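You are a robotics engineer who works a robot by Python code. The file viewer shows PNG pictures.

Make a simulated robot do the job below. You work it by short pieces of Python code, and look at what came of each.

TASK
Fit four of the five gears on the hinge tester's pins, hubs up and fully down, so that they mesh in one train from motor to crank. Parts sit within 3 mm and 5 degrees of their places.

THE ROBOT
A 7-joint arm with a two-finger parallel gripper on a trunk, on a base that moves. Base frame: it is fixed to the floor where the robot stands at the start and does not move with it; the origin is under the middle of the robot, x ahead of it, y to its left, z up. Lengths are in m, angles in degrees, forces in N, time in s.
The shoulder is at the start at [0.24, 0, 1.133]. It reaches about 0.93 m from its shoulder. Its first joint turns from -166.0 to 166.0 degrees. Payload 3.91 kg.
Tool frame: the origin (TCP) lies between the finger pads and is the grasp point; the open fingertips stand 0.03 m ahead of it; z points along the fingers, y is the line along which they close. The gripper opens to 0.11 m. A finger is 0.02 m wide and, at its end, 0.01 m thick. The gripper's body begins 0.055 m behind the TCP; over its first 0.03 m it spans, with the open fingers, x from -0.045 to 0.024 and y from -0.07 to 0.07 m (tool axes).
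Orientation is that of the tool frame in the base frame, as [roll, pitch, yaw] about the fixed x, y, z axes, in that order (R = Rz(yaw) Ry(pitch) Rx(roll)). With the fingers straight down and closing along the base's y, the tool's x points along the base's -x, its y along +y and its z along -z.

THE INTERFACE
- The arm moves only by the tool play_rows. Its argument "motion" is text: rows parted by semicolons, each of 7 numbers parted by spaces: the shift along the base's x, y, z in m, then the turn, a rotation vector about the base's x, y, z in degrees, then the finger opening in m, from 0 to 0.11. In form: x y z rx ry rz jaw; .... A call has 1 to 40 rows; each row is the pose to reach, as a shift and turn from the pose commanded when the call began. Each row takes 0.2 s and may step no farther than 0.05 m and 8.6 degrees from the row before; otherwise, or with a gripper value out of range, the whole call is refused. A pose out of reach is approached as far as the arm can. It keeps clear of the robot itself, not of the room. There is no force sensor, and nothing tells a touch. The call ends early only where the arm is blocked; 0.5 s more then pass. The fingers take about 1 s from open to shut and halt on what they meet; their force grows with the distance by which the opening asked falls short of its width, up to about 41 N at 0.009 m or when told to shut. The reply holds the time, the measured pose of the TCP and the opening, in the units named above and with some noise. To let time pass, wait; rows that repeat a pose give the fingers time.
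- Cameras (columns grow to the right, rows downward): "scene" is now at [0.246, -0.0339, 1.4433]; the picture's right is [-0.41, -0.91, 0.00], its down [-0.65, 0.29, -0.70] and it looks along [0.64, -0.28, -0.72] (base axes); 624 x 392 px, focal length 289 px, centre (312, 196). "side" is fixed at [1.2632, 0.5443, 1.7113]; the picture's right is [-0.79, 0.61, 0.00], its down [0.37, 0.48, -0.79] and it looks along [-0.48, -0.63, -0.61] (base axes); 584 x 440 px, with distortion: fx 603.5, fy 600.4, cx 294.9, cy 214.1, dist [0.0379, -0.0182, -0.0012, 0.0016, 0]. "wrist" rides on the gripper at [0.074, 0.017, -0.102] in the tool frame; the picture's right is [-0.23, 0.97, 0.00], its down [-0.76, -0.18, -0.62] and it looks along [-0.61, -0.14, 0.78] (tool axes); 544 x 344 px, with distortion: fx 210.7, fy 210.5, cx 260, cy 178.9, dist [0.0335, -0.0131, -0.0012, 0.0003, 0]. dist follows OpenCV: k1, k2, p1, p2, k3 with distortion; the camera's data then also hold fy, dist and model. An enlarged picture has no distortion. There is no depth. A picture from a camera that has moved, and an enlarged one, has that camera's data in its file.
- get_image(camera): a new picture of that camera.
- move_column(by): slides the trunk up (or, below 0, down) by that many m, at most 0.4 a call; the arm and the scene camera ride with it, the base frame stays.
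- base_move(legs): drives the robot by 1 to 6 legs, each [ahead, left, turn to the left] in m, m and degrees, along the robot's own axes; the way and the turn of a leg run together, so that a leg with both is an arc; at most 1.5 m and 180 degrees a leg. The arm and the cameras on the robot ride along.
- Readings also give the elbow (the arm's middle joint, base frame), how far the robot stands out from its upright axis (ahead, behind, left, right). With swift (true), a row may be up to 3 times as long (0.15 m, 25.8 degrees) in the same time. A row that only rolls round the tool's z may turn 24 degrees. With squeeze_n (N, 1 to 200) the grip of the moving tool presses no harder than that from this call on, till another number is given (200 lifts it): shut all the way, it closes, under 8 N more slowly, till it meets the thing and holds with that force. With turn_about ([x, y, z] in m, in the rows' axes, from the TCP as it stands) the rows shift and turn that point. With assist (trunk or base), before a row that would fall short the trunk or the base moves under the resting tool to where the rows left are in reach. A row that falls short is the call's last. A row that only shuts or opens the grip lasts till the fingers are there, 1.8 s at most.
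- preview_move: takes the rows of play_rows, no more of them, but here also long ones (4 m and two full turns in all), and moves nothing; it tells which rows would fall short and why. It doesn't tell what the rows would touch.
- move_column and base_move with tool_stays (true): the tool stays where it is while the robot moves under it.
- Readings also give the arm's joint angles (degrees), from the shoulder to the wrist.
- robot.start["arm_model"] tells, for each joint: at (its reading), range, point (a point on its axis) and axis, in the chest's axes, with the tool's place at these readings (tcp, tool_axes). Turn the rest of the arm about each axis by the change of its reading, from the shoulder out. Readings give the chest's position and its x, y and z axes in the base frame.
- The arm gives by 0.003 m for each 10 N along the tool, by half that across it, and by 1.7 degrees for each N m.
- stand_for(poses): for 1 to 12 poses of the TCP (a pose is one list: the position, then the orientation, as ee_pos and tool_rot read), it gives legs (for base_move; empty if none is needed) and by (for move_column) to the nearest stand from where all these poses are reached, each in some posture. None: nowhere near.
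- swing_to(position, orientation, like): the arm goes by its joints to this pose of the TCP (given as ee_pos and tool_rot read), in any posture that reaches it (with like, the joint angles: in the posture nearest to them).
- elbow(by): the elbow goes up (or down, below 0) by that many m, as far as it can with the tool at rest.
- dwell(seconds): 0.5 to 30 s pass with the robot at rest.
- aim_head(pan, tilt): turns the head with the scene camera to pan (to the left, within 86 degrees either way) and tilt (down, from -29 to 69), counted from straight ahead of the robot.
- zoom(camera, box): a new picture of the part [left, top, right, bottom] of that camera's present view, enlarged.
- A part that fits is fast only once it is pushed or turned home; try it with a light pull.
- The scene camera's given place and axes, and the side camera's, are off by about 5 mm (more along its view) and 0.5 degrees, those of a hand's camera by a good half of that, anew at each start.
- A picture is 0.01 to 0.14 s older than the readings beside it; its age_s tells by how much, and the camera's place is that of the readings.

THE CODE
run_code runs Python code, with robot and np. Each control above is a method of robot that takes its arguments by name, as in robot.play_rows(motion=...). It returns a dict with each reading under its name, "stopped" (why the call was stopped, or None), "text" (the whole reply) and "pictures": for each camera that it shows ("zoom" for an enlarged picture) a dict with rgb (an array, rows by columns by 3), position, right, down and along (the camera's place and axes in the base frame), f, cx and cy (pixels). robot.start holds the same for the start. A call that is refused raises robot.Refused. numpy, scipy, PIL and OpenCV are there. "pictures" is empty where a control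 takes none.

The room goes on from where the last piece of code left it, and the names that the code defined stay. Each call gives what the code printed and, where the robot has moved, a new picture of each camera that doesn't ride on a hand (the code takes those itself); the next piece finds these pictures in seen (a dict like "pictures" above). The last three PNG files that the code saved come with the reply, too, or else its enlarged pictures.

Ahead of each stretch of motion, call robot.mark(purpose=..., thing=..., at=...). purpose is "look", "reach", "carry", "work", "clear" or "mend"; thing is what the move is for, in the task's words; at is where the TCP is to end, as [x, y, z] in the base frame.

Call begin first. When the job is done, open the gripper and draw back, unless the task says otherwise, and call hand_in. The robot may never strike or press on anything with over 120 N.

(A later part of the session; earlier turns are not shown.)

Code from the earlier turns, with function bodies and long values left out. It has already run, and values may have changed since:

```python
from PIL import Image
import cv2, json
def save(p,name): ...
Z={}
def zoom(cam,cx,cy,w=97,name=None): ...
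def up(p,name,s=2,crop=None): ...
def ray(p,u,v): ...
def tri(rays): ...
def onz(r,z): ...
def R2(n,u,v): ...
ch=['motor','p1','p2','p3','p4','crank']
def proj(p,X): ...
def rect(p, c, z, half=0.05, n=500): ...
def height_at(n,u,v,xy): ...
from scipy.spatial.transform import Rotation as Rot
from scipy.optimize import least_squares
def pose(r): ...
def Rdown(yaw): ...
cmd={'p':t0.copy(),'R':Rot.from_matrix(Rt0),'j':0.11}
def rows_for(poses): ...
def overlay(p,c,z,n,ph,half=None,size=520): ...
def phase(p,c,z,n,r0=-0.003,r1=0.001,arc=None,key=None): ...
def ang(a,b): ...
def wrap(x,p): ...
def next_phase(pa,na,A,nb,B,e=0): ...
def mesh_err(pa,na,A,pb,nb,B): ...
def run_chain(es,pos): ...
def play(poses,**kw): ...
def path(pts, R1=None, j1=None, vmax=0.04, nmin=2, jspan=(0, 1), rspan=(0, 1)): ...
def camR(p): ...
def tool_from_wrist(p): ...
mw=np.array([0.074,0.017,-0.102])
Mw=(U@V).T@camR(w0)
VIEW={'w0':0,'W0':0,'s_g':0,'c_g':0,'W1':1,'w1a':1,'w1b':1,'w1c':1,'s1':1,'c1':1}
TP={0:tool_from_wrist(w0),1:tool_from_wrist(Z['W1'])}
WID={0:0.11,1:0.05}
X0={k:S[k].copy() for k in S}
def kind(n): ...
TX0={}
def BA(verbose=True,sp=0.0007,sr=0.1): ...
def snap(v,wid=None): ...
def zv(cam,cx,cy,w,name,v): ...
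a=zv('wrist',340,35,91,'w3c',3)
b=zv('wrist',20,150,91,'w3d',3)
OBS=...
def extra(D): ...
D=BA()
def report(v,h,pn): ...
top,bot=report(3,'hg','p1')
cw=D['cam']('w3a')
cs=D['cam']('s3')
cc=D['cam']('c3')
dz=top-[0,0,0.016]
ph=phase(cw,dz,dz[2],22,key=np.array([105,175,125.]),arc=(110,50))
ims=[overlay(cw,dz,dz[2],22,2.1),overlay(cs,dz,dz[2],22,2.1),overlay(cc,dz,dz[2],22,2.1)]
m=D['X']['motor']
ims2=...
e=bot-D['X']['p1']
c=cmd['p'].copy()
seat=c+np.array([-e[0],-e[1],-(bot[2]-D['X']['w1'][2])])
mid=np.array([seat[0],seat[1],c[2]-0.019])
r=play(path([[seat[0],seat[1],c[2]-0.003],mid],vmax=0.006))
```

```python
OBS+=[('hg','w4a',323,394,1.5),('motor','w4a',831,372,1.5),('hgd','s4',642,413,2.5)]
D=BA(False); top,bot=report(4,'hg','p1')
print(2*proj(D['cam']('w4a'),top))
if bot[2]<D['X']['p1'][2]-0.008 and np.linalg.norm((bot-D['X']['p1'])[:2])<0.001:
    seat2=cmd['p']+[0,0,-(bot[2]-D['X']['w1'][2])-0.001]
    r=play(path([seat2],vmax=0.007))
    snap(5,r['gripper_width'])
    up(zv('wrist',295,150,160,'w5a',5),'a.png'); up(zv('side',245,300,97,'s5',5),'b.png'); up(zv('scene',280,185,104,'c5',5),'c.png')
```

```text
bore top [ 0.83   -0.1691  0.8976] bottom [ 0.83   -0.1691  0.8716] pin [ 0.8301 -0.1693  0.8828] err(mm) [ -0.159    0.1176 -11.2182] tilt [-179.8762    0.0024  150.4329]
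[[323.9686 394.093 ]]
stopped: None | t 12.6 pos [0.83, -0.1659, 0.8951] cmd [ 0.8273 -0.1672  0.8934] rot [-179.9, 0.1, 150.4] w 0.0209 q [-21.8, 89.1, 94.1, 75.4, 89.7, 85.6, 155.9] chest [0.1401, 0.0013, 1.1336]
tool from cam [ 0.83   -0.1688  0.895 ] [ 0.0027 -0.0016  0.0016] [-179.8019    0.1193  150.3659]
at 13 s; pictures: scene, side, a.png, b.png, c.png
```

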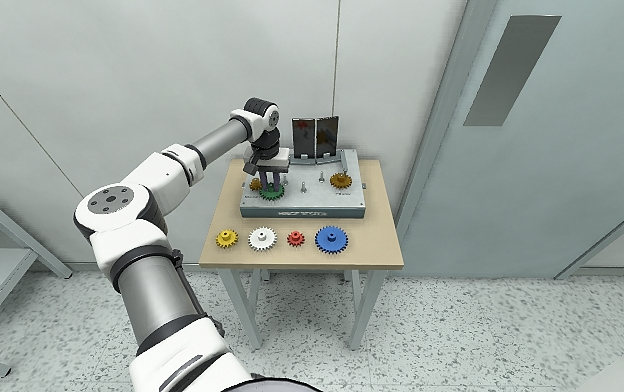

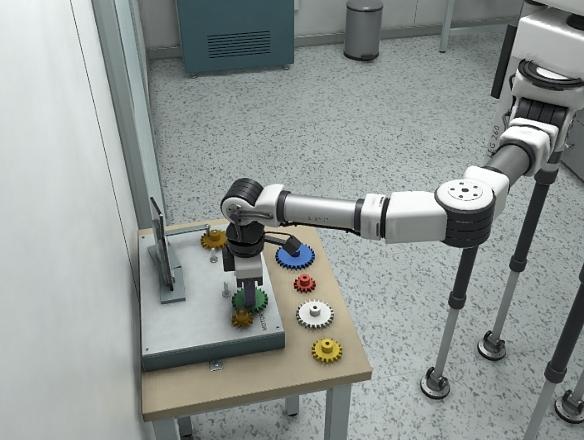

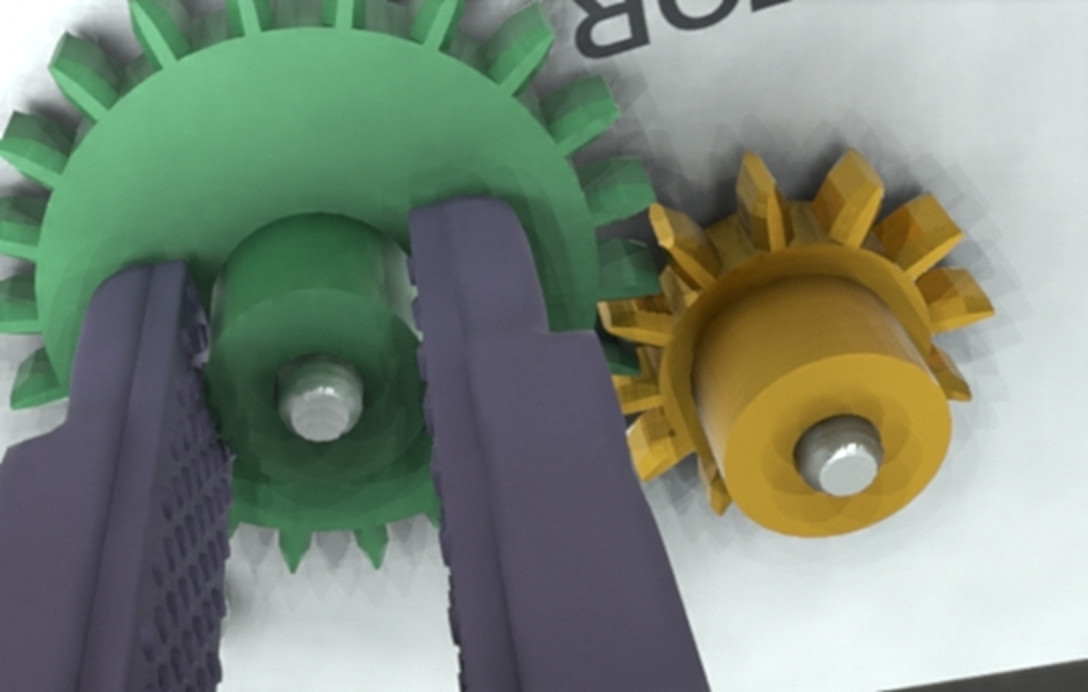

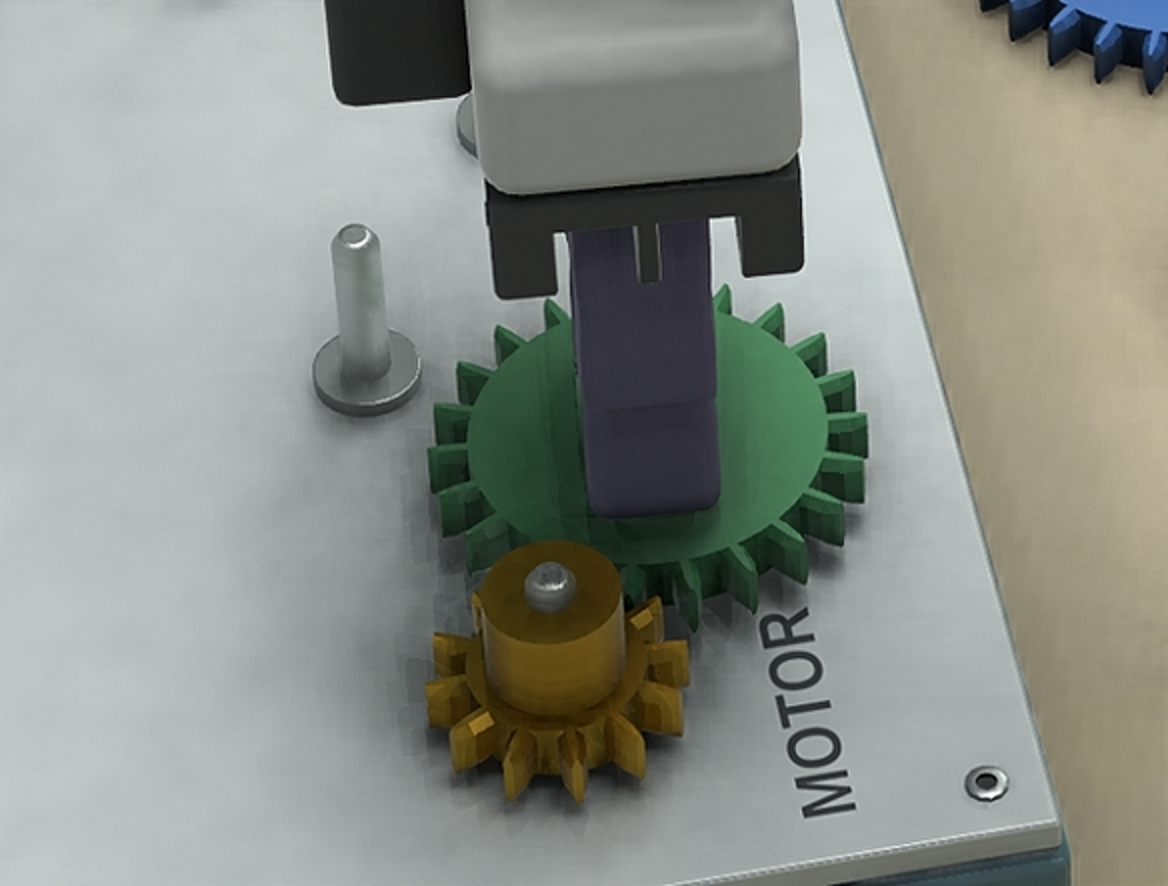

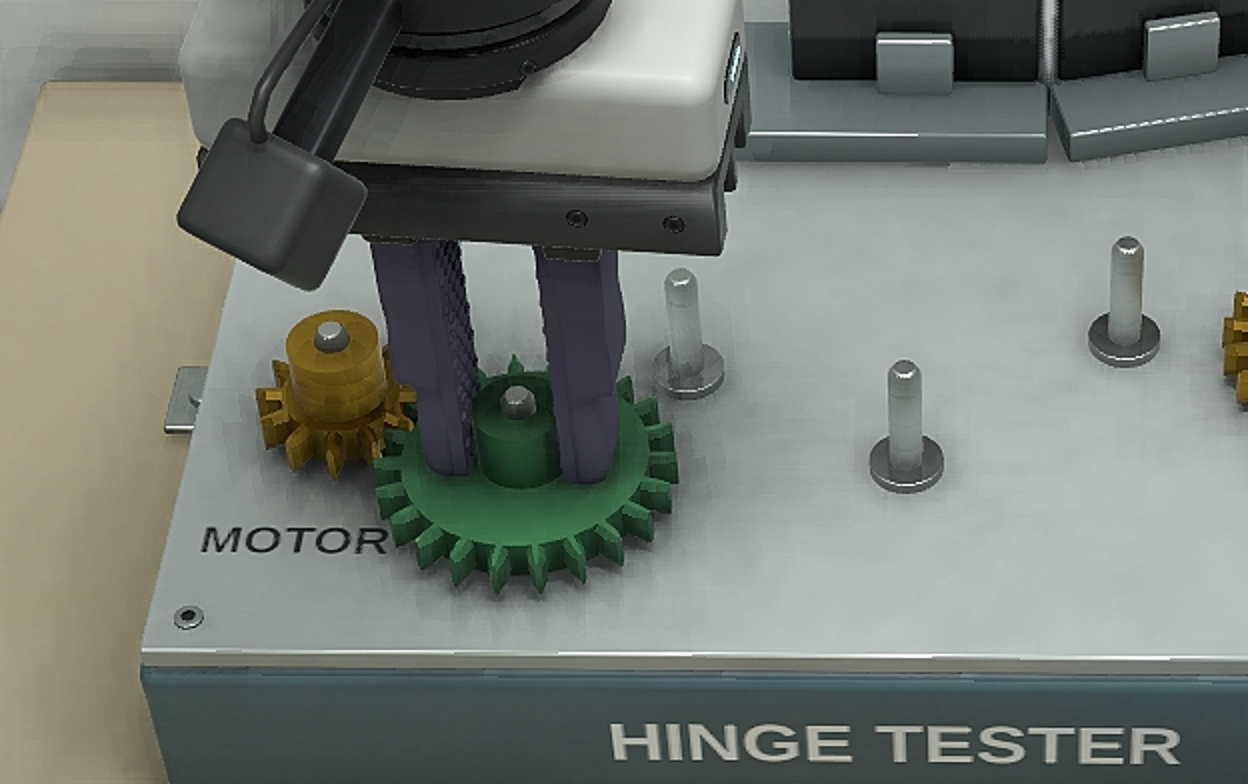

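```python
OBS+=[('p1','w5a',322,419,1.5),('motor','w5a',847,474,1.5),('hgd','s5',648,438,2.5),('R0','c5',673,225,1.5),('R1','c5',575,218,1.5),('p1','c5',516,394,1.5)]
D=BA(False); top,bot=report(5,'hg','p1'); print(D['X']['w1'],D['X']['red'])
def release_and_fetch(prev,nxt,yaw,off):
    c=cmd['p'].copy()
    robot.mark(purpose='clear',thing=prev+' gear',at=[c[0],c[1],c[2]+0.04])
    play([(c,cmd['R'],0.036)])
    G=D['X'][nxt]; tgt=np.array([G[0],G[1],G[2]+0.0168])-off
    robot.mark(purpose='reach',thing=nxt+' gear',at=list(tgt))
    u=(tgt-c)*[1,1,0]; u/=np.linalg.norm(u)
    ps=path([[c[0],c[1],0.925],[c[0],c[1],0.955]+0.01*u,[tgt[0],tgt[1],0.955]-0.02*u,[tgt[0],tgt[1],0.91],[tgt[0],tgt[1],0.87],tgt],Rdown(yaw),0.042,vmax=0.04,rspan=(0.2,0.75),jspan=(0.2,0.6))
    print(np.array([p[0] for p in ps]))
    return play(ps)
r=release_and_fetch('green','red',-19,np.array([0.002,-0.0013,0.0015]))
snap(6,0.044)
up(zv('wrist',260,140,150,'w6a',6),'a.png'); up(zv('side',275,292,110,'s6',6),'b.png')
```

```text
bore top [ 0.8302 -0.1692  0.8781] bottom [ 0.8302 -0.1693  0.8521] pin [ 0.8305 -0.1691  0.8827] err(mm) [ -0.3185  -0.2018 -30.5921] tilt [-179.8011    0.0941  150.3609]
[ 0.8305 -0.1691  0.8524] [ 0.6834 -0.1813  0.8259]
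stopped: None | t 13.4 pos [0.8298, -0.1659, 0.895] cmd [ 0.8273 -0.1672  0.8934] rot [-179.9, 0.1, 150.4] w 0.036 q [-21.8, 89.1, 94.1, 75.4, 89.7, 85.6, 155.9] chest [0.14, 0.0013, 1.1336]
[[ 0.8272 -0.1672  0.8989]
 [ 0.8261 -0.1673  0.9149]
 [ 0.8165 -0.1681  0.9379]
 [ 0.7873 -0.1707  0.9508]
 [ 0.7505 -0.1739  0.9529]
 [ 0.7128 -0.1772  0.9458]
 [ 0.688  -0.1794  0.92  ]
 [ 0.6823 -0.1799  0.888 ]
 [ 0.6815 -0.18    0.8627]
 [ 0.6814 -0.18    0.8467]
 [ 0.6814 -0.18    0.8412]]
stopped: None | t 15.9 pos [0.6811, -0.1809, 0.8418] cmd [ 0.6814 -0.18    0.8412] rot [180.0, 0.2, 160.8] w 0.0416 q [-31.4, 87.4, 100.4, 107.3, 95.8, 80.8, 122.5] chest [0.1393, 0.0002, 1.1304]
tool from cam [ 0.6828 -0.1794  0.8427] [0.0014 0.0006 0.0015] [179.9393   0.1719 160.7735]
at 16 s; pictures: scene, side, a.png, b.png
```

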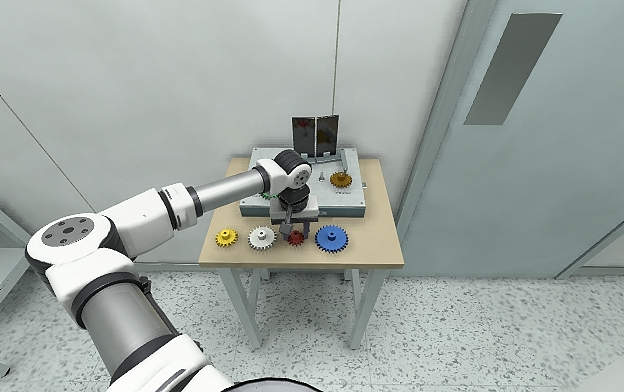

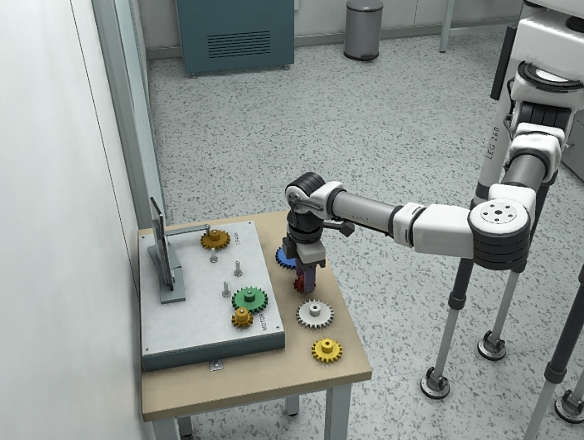

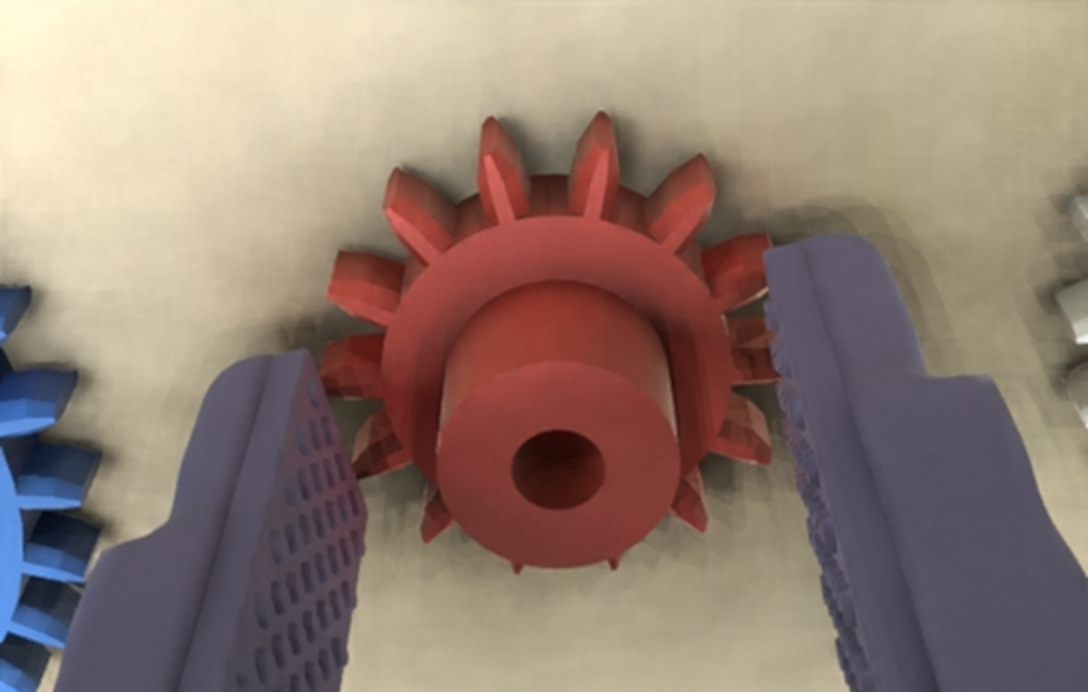

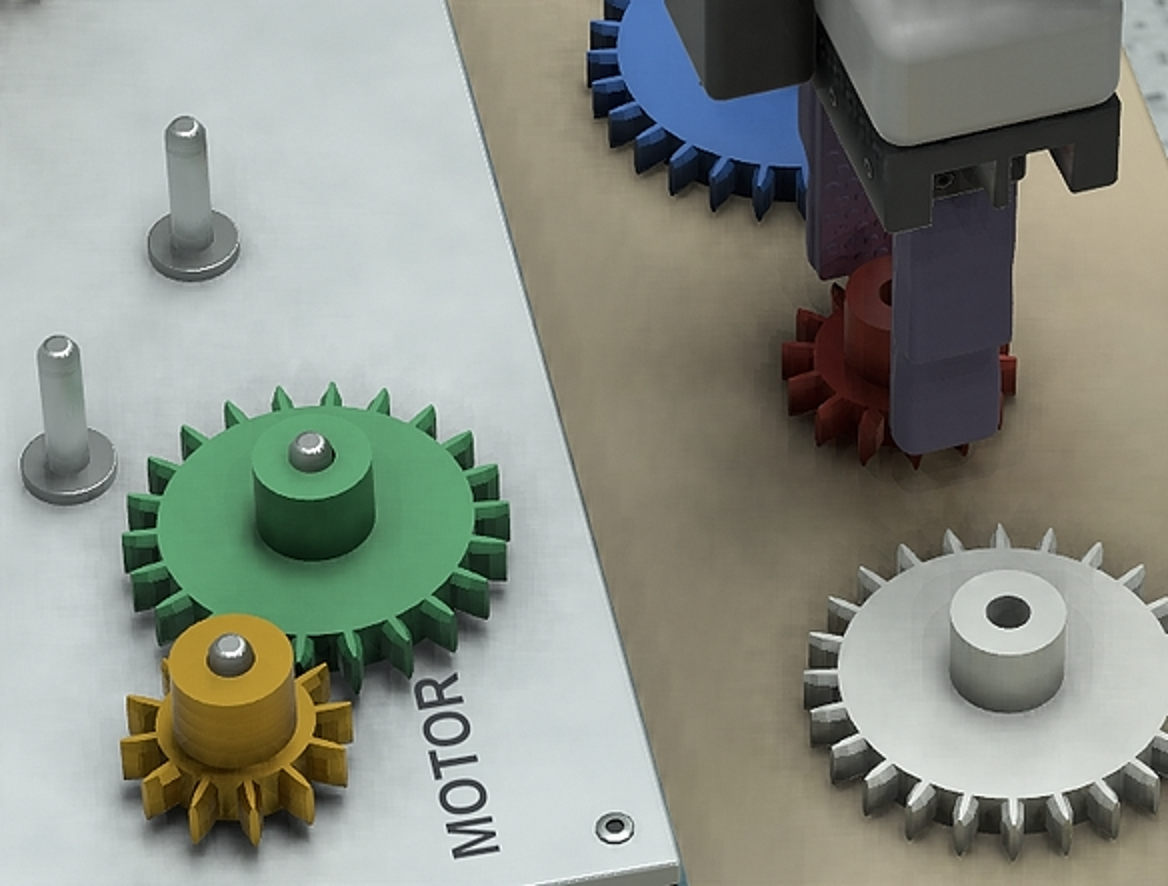

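```python
WID[6]=0.042
OBS+=[('red','w6a',559,469,1.5),('F-+','w6a',307,349,2),('F++','w6a',765,251,2),('F--','s6',821,279,2),('white','s6',1008,611,1.5)]
D=BA(False); t,R=D['tool'](6); print('red in tool',R.T@(D['X']['red']-t),t-cmd['p'])
cs=D['cam']('s6'); zd=0.8625
print('green',phase(cs,D['X']['p1'],zd,22,key=np.array([90,155,105.]),arc=(240,120)))
print('red',phase(D['cam']('w6a'),D['X']['red'],D['X']['red'][2]-0.016,14,key=np.array([175,85,75.]),arc=(150,70)))
robot.mark(purpose='reach',thing='red gear',at=list(cmd['p']))
r=play([(cmd['p'],cmd['R'],0.0)])
snap(7,r['gripper_width'])
up(zv('wrist',260,140,150,'w7a',7),'a.png')
Image.fromarray(np.hstack([overlay(cs,D['X']['p1'],zd,22,2.5),overlay(D['cam']('w6a'),D['X']['red'],D['X']['red'][2]-0.016,14,9.2)])).save('b.png')
```

```text
red in tool [-0.0006  0.0003  0.0166] [ 0.0014 -0.001   0.0014]
green 1.5798085641142834
red 9.227748554908034
stopped: None | t 18.1 pos [0.6811, -0.1809, 0.842] cmd [ 0.6814 -0.18    0.8412] rot [180.0, 0.2, 160.9] w 0.021 q [-31.4, 87.4, 100.4, 107.3, 95.8, 80.8, 122.5] chest [0.1393, 0.0002, 1.1305]
tool from cam [ 0.6828 -0.1794  0.8428] [0.0014 0.0006 0.0016] [179.9325   0.1869 160.773 ]
at 18 s; pictures: scene, side, a.png, b.png
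```

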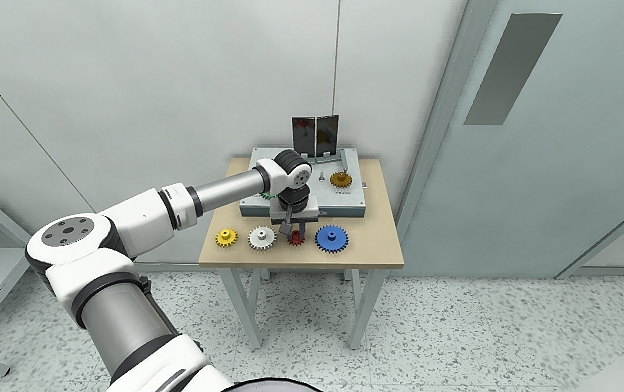

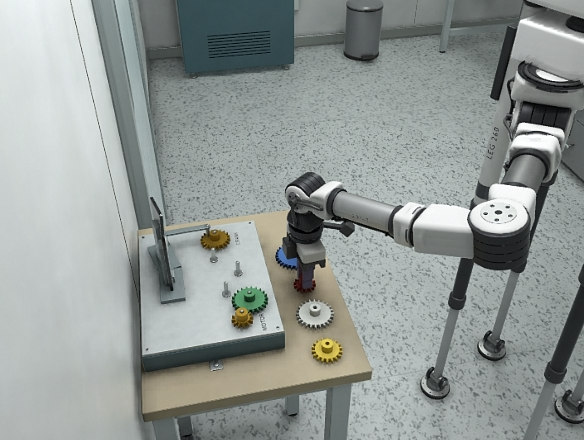

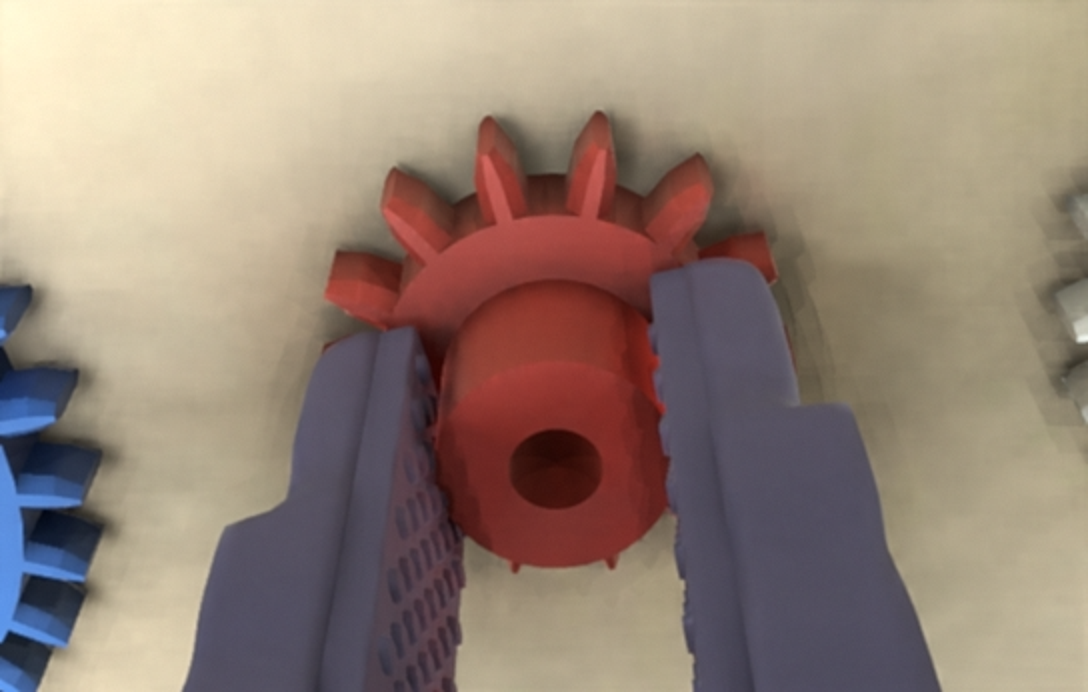

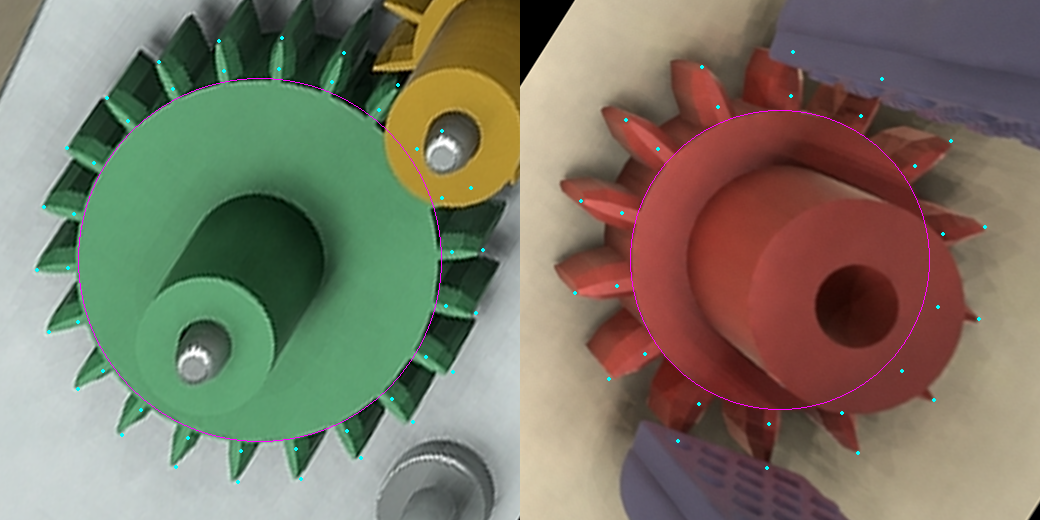

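```python
def add_held(h,name,u,v):
    TX0[h]=np.array([0,0,0.0168]); TX0[h+'d']=TX0[h]+[0,0,0.016]
    cw=D['cam'](name) if VIEW[name] in D['T'] else None
    OBS.append((h,name,u,v,1.5))
PRI={}
def extra(D):
    T=D['TX']; out=[]
    for k in T:
        if k+'d' in T: out+=list((T[k+'d']-T[k]-[0,0,0.016])/[0.00015,0.00015,0.0003])
        if k in PRI: out+=[(T[k][2]-PRI[k])/0.0004]
    return out
add_held('hr','w7a',556,468); PRI['hr']=0.0166
OBS+=[('red','w7a',556,468,4)]
D=BA(False); print(D['TX']['hr'])
def carry(h,name,pn,yaw,off):
    R1=Rdown(yaw); pin=D['X'][pn]
    tgt=np.array([pin[0],pin[1],pin[2]+0.008+0.026])-R1.apply(D['TX'][h])-off
    c=cmd['p'].copy(); u=(tgt-c)*[1,1,0]; u/=np.linalg.norm(u)
    robot.mark(purpose='carry',thing=name+' gear',at=[tgt[0],tgt[1],0.894])
    ps=path([[c[0],c[1],0.92],[c[0],c[1],0.965]+0.015*u,[tgt[0],tgt[1],0.965]-0.025*u,[tgt[0],tgt[1],0.955],tgt],R1,vmax=0.04,rspan=(0.2,0.9))
    print(np.array([p[0] for p in ps]))
    return play(ps)
r=carry('hr','red','p2',-30.7,np.array([0.0028,-0.0016,0.0012]))
snap(8,r['gripper_width']); up(Z['W8'],'a.png')
up(zv('side',235,285,97,'s8',8),'b.png'); up(zv('scene',295,180,104,'c8',8),'c.png')
```

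```text
[-0.0004  0.0001  0.0166]
[[ 0.6814 -0.18    0.846 ]
 [ 0.6816 -0.18    0.8601]
 [ 0.6824 -0.1802  0.8825]
 [ 0.6856 -0.1809  0.9116]
 [ 0.6983 -0.1836  0.9426]
 [ 0.7297 -0.1903  0.9589]
 [ 0.7651 -0.1979  0.9635]
 [ 0.7983 -0.205   0.9634]
 [ 0.8268 -0.2111  0.9603]
 [ 0.8458 -0.2151  0.9501]
 [ 0.8501 -0.2161  0.9369]
 [ 0.8503 -0.2161  0.9321]]
stopped: None | t 20.8 pos [0.8516, -0.2163, 0.9337] cmd [ 0.8503 -0.2161  0.9321] rot [-179.8, 0.0, 149.4] w 0.021 q [-12.4, 92.2, 92.1, 63.7, 87.0, 88.9, 159.3] chest [0.1393, 0.0002, 1.1308]
tool from cam [ 0.8527 -0.2166  0.9342] [ 0.0024 -0.0005  0.002 ] [-179.85      0.0854  149.3628]
at 21 s; pictures: scene, side, a.png, b.png, c.png
```

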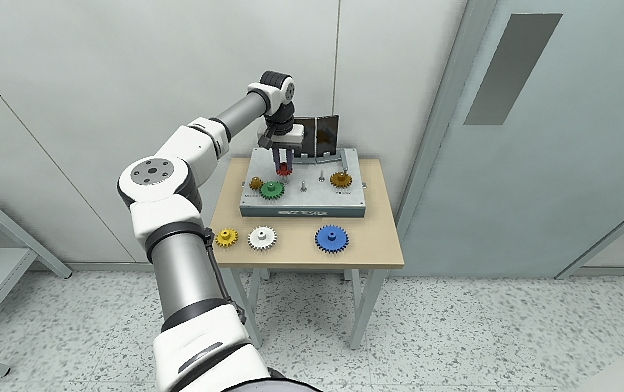

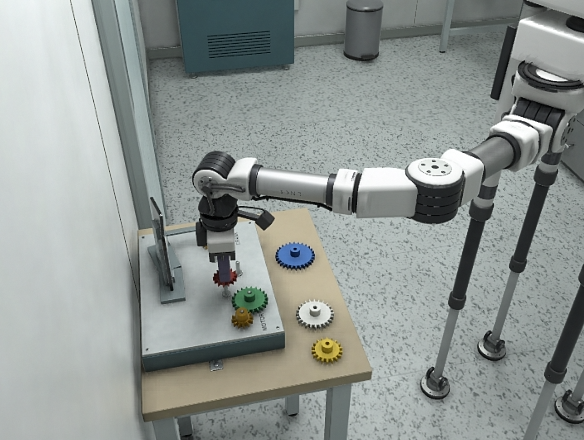

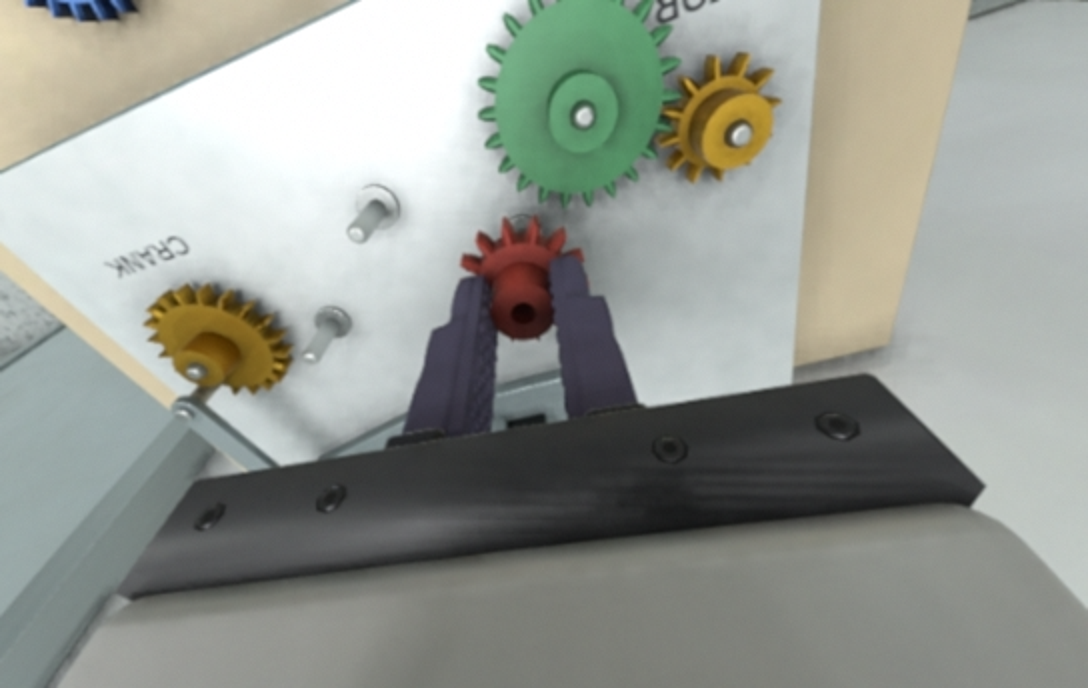

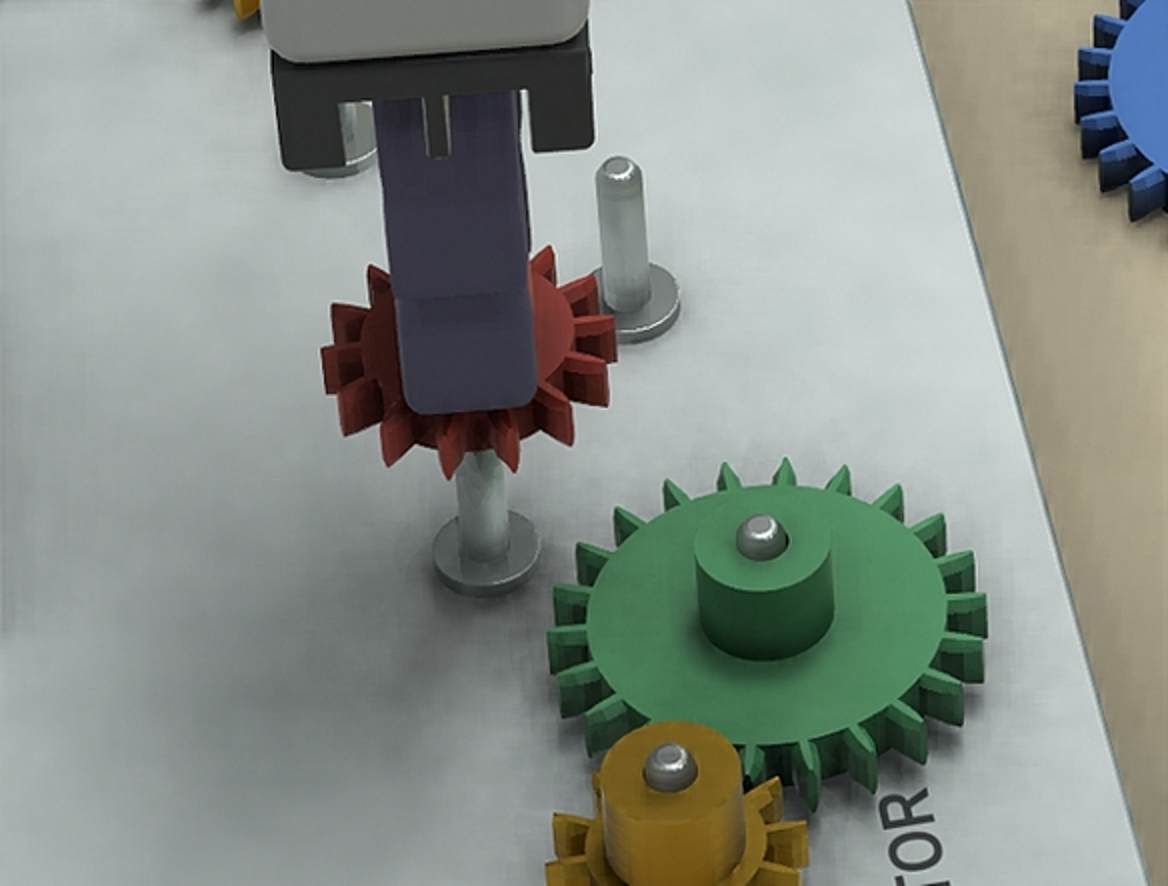

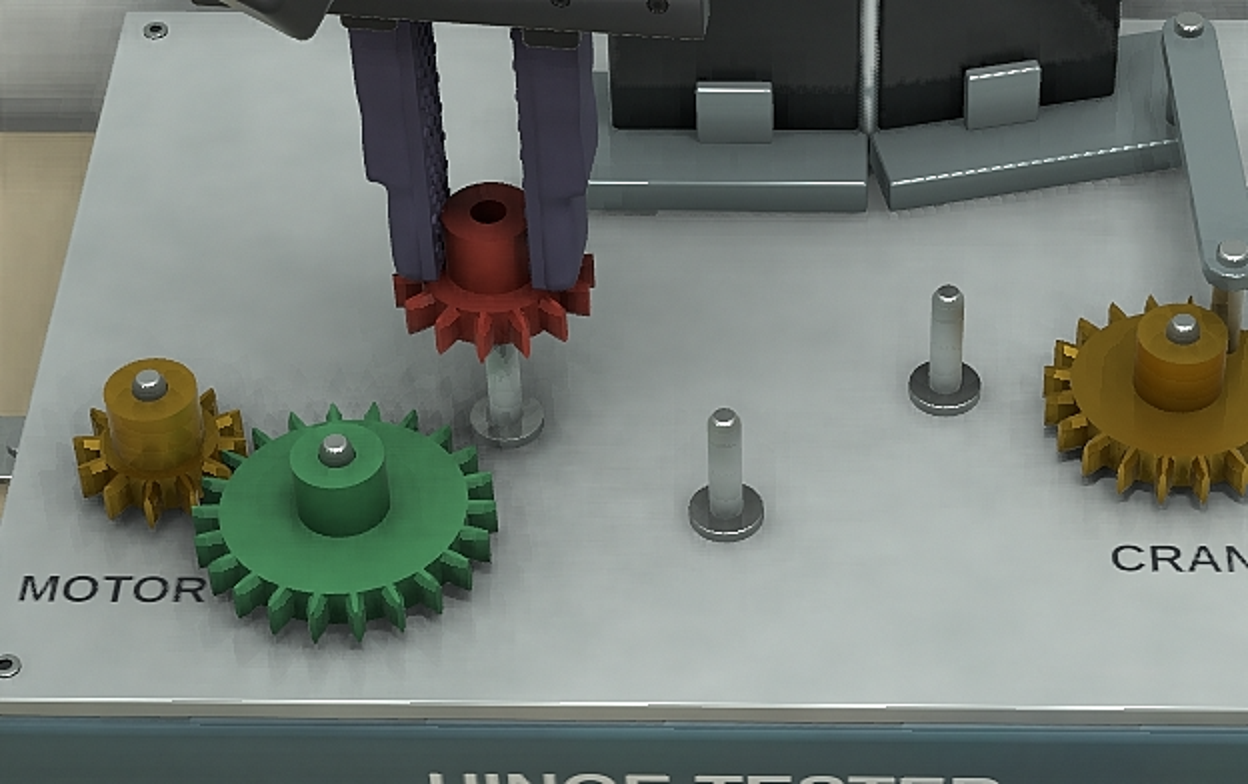

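```python
up(zv('wrist',325,62,130,'w8a',8),'a.png'); up(zv('wrist',145,150,150,'w8b',8),'b.png'); up(zv('wrist',260,135,110,'w8c',8),'c.png')
```

```text
at 21 s; pictures: a.png, b.png, c.png
```

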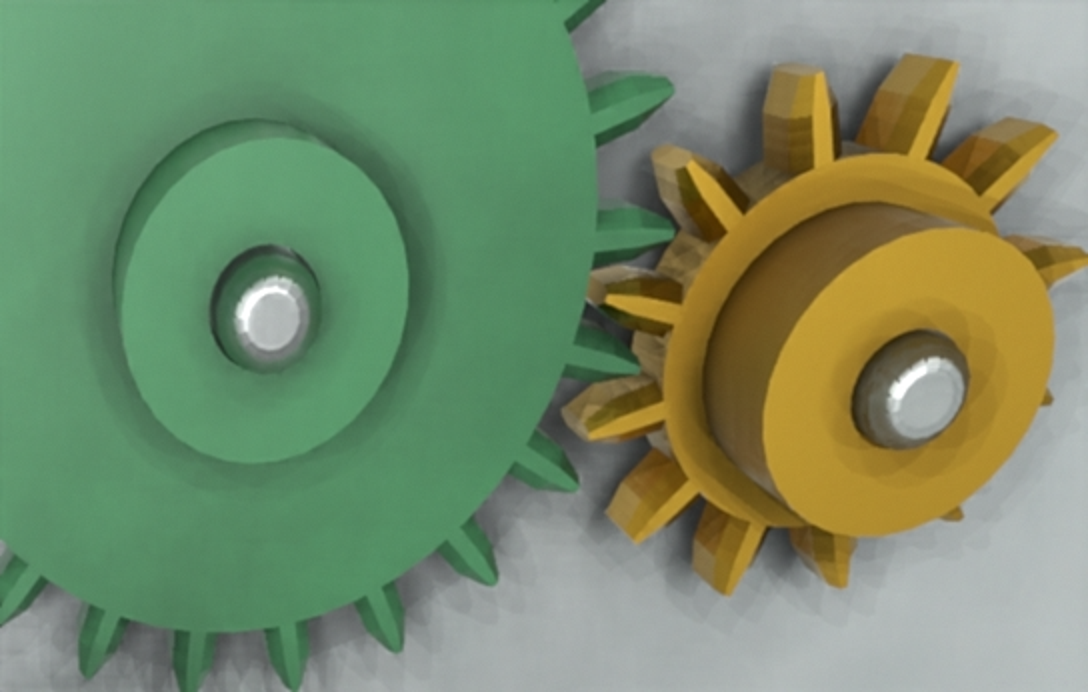

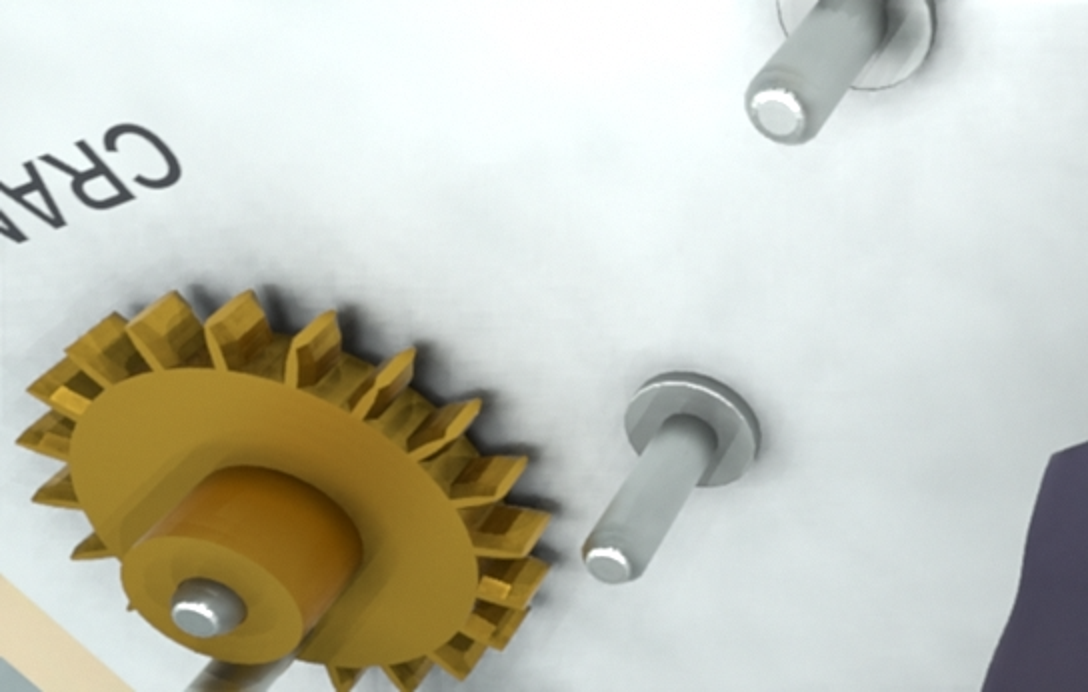

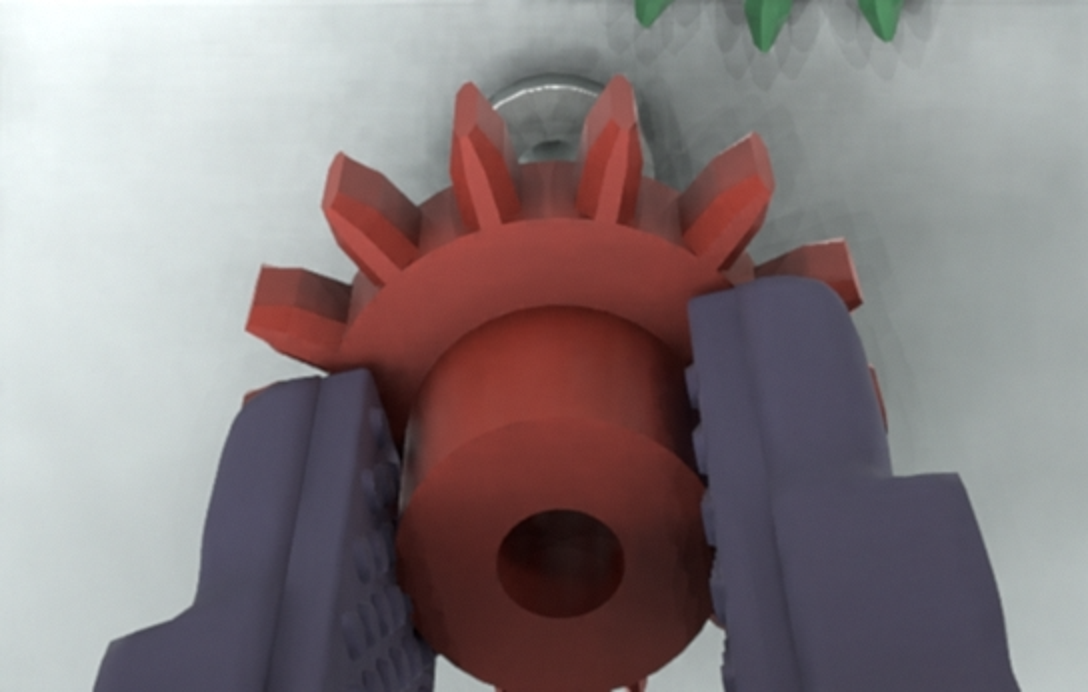

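```python
from scipy.sparse import lil_matrix
def BA(verbose=True,sp=0.001,sr=0.1):
    names=list(X0); views=list(TP); tn=list(TX0)
    def unpack(x):
        D={'side':x[0:6],'scene':x[6:12],'wrist':x[12:18],'f':x[18:21],'r':x[21:25]}; i=25
        D['T']={};D['X']={};D['TX']={}
        for v in views: D['T'][v]=x[i:i+10]; i+=10
        for n in names: D['X'][n]=X0[n]+x[i:i+3]; i+=3
        for n in tn: D['TX'][n]=TX0[n]+x[i:i+3]; i+=3
        D['tl']={v:(TP[v][0]+D['T'][v][:3],cv2.Rodrigues(D['T'][v][3:6].copy())[0]@TP[v][1]) for v in views}
        D['rr']={k:cv2.Rodrigues(D[k][3:].copy())[0] for k in('side','scene','wrist')}
        return D
    CR={}
    def cam(D,n):
        p=dict(Z[n]); k=kind(n); d=D[k]
        if k=='wrist':
            t,R=D['tl'][VIEW[n]]; C=R@Mw@D['rr'][k]; o=t+R@(mw+d[:3])
        else:
            if n not in CR: CR[n]=camR(p)
            C=CR[n]; o=p['position']+C@d[:3]; C=C@D['rr'][k]
            if k=='scene' and VIEW.get(n,0)>0 and VIEW[n] in D['T']: o=o+D['T'][VIEW[n]][7:]
        p.update(position=o,right=C[:,0],down=C[:,1],along=C[:,2]); return p
    def point(D,k,n):
        if k in D['X']: return D['X'][k]
        v=VIEW[n]; t,R=D['tl'][v]
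        if k in D['TX']: L=D['TX'][k]
        elif k[0]=='F':
            sy=1 if k[1]=='+' else -1; sx=1 if k[2]=='+' else -1
            L=np.array([sx*(0.01+D['f'][0]),sy*((WID[v]+D['T'][v][6])/2+D['f'][1]),0.03+D['f'][2]])
        else:
            i=int(k[1]); L=np.array([0.024+D['r'][0],[-0.052-D['r'][1],-0.028-D['r'][2],0.028+D['r'][2],0.052+D['r'][1]][i],-0.06+D['r'][3]])
        return t+R@L
    by={}
    for o in OBS: by.setdefault(o[1],[]).append(o)
    def res(x,det=False):
        D=unpack(x); out=[]
        for n,os_ in by.items():
            e=2*proj(cam(D,n),np.array([point(D,o[0],n) for o in os_]))-np.array([o[2:4] for o in os_]); s=np.array([o[4] for o in os_])[:,None]
            out+=list((e/s).ravel())
            if det:
                for o,ee in zip(os_,e):
                    if np.abs(ee/o[4]).max()>2: print('  res',o,ee.round(1))
        for k in('side','scene'): out+=list(D[k][:3]/[0.004,0.004,0.008])+list(D[k][3:]/np.radians(0.4))
        out+=list(D['wrist'][:3]/0.003)+list(D['wrist'][3:]/np.radians(0.3))
        out+=list(D['f']/[0.0007,0.001,0.0007])+list(D['r']/[0.002,0.02,0.02,0.02])
        for v in views: out+=list(D['T'][v][:3]/sp)+list(D['T'][v][3:6]/np.radians(sr))+[D['T'][v][6]/0.0015]+list(D['T'][v][7:]/0.0007)
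        X=D['X']
        for n in names: out+=list((X[n]-X0[n])/0.05)
        for n in tn: out+=list((D['TX'][n]-TX0[n])/0.02)
        for grp in (['p1','p2','p3','p4','motor','crank'],['w1','w2','w3','w4'],['green','blue','red','white','yellow'],['sf','sm','sb']):
            out+=[(X[a][2]-X[grp[0]][2])/0.0001 for a in grp[1:]]
        for i in'1234': out+=list((X['p'+i]-X['w'+i])[:2]/0.0001)
        out+=extra(D)
        return np.array(out)
    n=25+10*len(views)+3*len(names)+3*len(tn)
    s=least_squares(res,np.zeros(n),x_scale=0.001,loss='soft_l1',f_scale=2,max_nfev=15)
    D=unpack(s.x); D['cam']=lambda n:cam(D,n); D['tool']=lambda v:D['tl'][v]
    res(s.x,True); print('cost',round(s.cost,1),len(s.fun)-n)
    if verbose:
        for k in('motor','p1','p2','p3','p4','crank','w1','blue','yellow'): print(k,D['X'][k])
        print([round(1000*np.linalg.norm(D['X'][a]-D['X'][b]),2) for a,b in zip(ch,ch[1:])])
        for k in tn: print(k,D['TX'][k])
    return D
OBS+=[('p1','w8a',272,319,1.5),('motor','w8a',928,399,1.5),('p3','w8b',776,118,1.5),('p4','w8b',607,568,1.5),('crank','w8b',195,620,1.5),('w4','w8b',691,434,3),('hr','w8c',561,563,1.5),
('hr','c8',488,210,1.5),('motor','c8',148,378,1.5),('p1','c8',335,442,1.5),('p3','c8',724,414,1.5),('p4','c8',947,291,1.5),('w2','c8',506,417,2),('crank','c8',1183,321,1.5),('R0','c8',657,4,2),
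('hrd','s8',468,340,2.5)]
D=BA(); top,bot=report(8,'hr','p2'); print('off',D['tool'](8)[0]-cmd['p'])
dz=top-[0,0,0.016]
pr=phase(D['cam']('w8c'),dz,dz[2],14,key=np.array([175,85,75.]),arc=(145,60))
pg=phase(D['cam']('w8a'),D['X']['p1'],zd,22,key=np.array([85,155,105.]),arc=(0,60)); print(pr,pg,mesh_err(pg,22,D['X']['p1'],pr,14,D['X']['p2']))
Image.fromarray(np.hstack([overlay(D['cam']('w8a'),D['X']['p1'],zd,22,pg),overlay(D['cam']('w8c'),dz,dz[2],14,pr),overlay(D['cam']('s8'),dz,dz[2],14,pr)])).save('b.png')
```

```text
cost 38.1 313
motor [ 0.8695 -0.1356  0.8826]
p1 [ 0.8304 -0.1687  0.8826]
p2 [ 0.8535 -0.2178  0.8827]
p3 [ 0.8019 -0.2544  0.8827]
p4 [ 0.82   -0.3211  0.8826]
crank [ 0.7873 -0.3681  0.8826]
w1 [ 0.8304 -0.1687  0.8524]
blue [ 0.6437 -0.2671  0.8258]
yellow [ 0.7605 -0.0138  0.8258]
[np.float64(51.23), np.float64(54.27), np.float64(63.31), np.float64(69.12), np.float64(57.24)]
hg [-0.0006 -0.0001  0.0172]
hgd [-0.0005 -0.      0.0334]
hr [-0.0006  0.      0.0169]
hrd [-0.0006  0.0001  0.0331]
bore top [ 0.8535 -0.2174  0.9171] bottom [ 0.8535 -0.2175  0.8911] pin [ 0.8535 -0.2178  0.8827] err(mm) [0.0284 0.2646 8.4396] tilt [-179.8409    0.0546  149.3133]
off [ 0.0027 -0.001   0.0018]
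23.255396246284743 1.4265068842369735 0.029771259555932517
at 21 s; pictures: b.png
```

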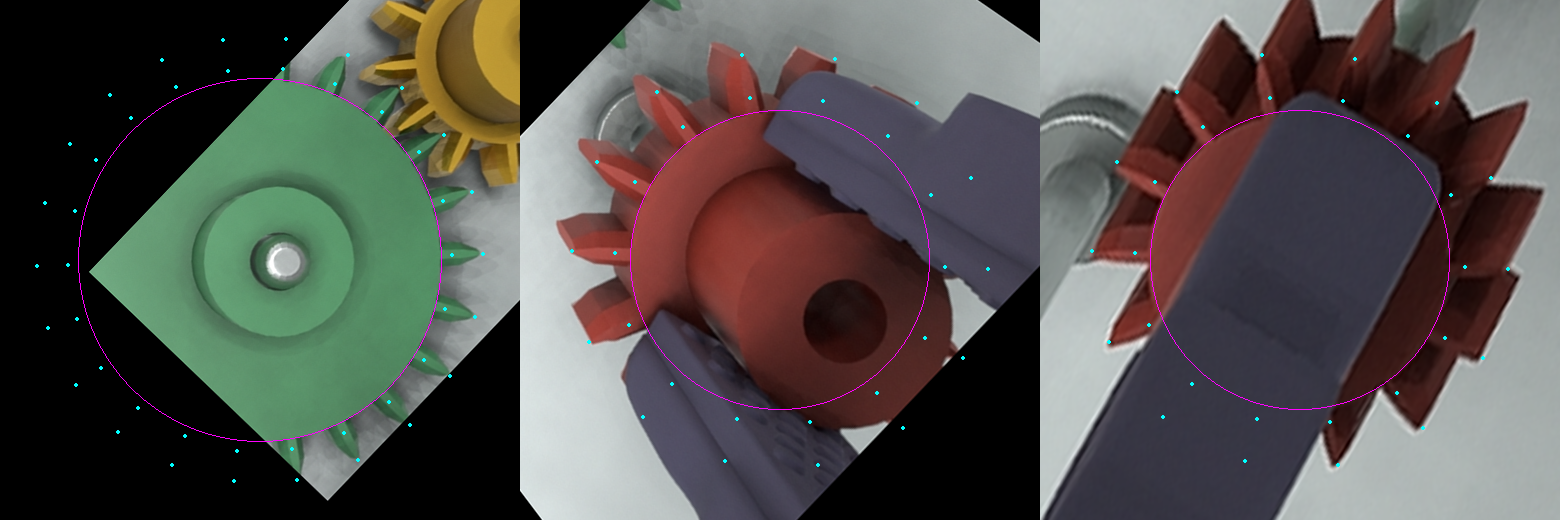

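```python
def lower(name,pn,bot,dyaw=0):
    e=bot-D['X'][pn]; c=cmd['p'].copy()
    seat=c+np.array([-e[0],-e[1],-(bot[2]-D['X']['w1'][2])-0.001])
    robot.mark(purpose='carry',thing=name+' gear',at=list(seat))
    R1=Rot.from_euler('z',dyaw,degrees=True)*cmd['R']
    return play(path([[seat[0],seat[1],c[2]-0.002],[seat[0],seat[1],c[2]-0.006],seat],R1,vmax=0.0065,rspan=(0,0.4)))
r=lower('red','p2',bot)
snap(9,r['gripper_width'])
up(zv('wrist',285,120,200,'w9a',9),'a.png'); up(zv('side',240,295,97,'s9',9),'b.png')
```

```text
stopped: None | t 23.1 pos [0.8508, -0.217, 0.8952] cmd [ 0.8503 -0.2164  0.8924] rot [-180.0, 0.3, 149.4] w 0.021 q [-12.3, 89.3, 94.0, 63.8, 88.9, 85.8, 159.2] chest [0.1393, 0.0002, 1.1309]
tool from cam [ 0.8531 -0.2171  0.8953] [ 0.0028 -0.0007  0.0029] [179.9682   0.3103 149.4437]
at 23 s; pictures: scene, side, a.png, b.png
```

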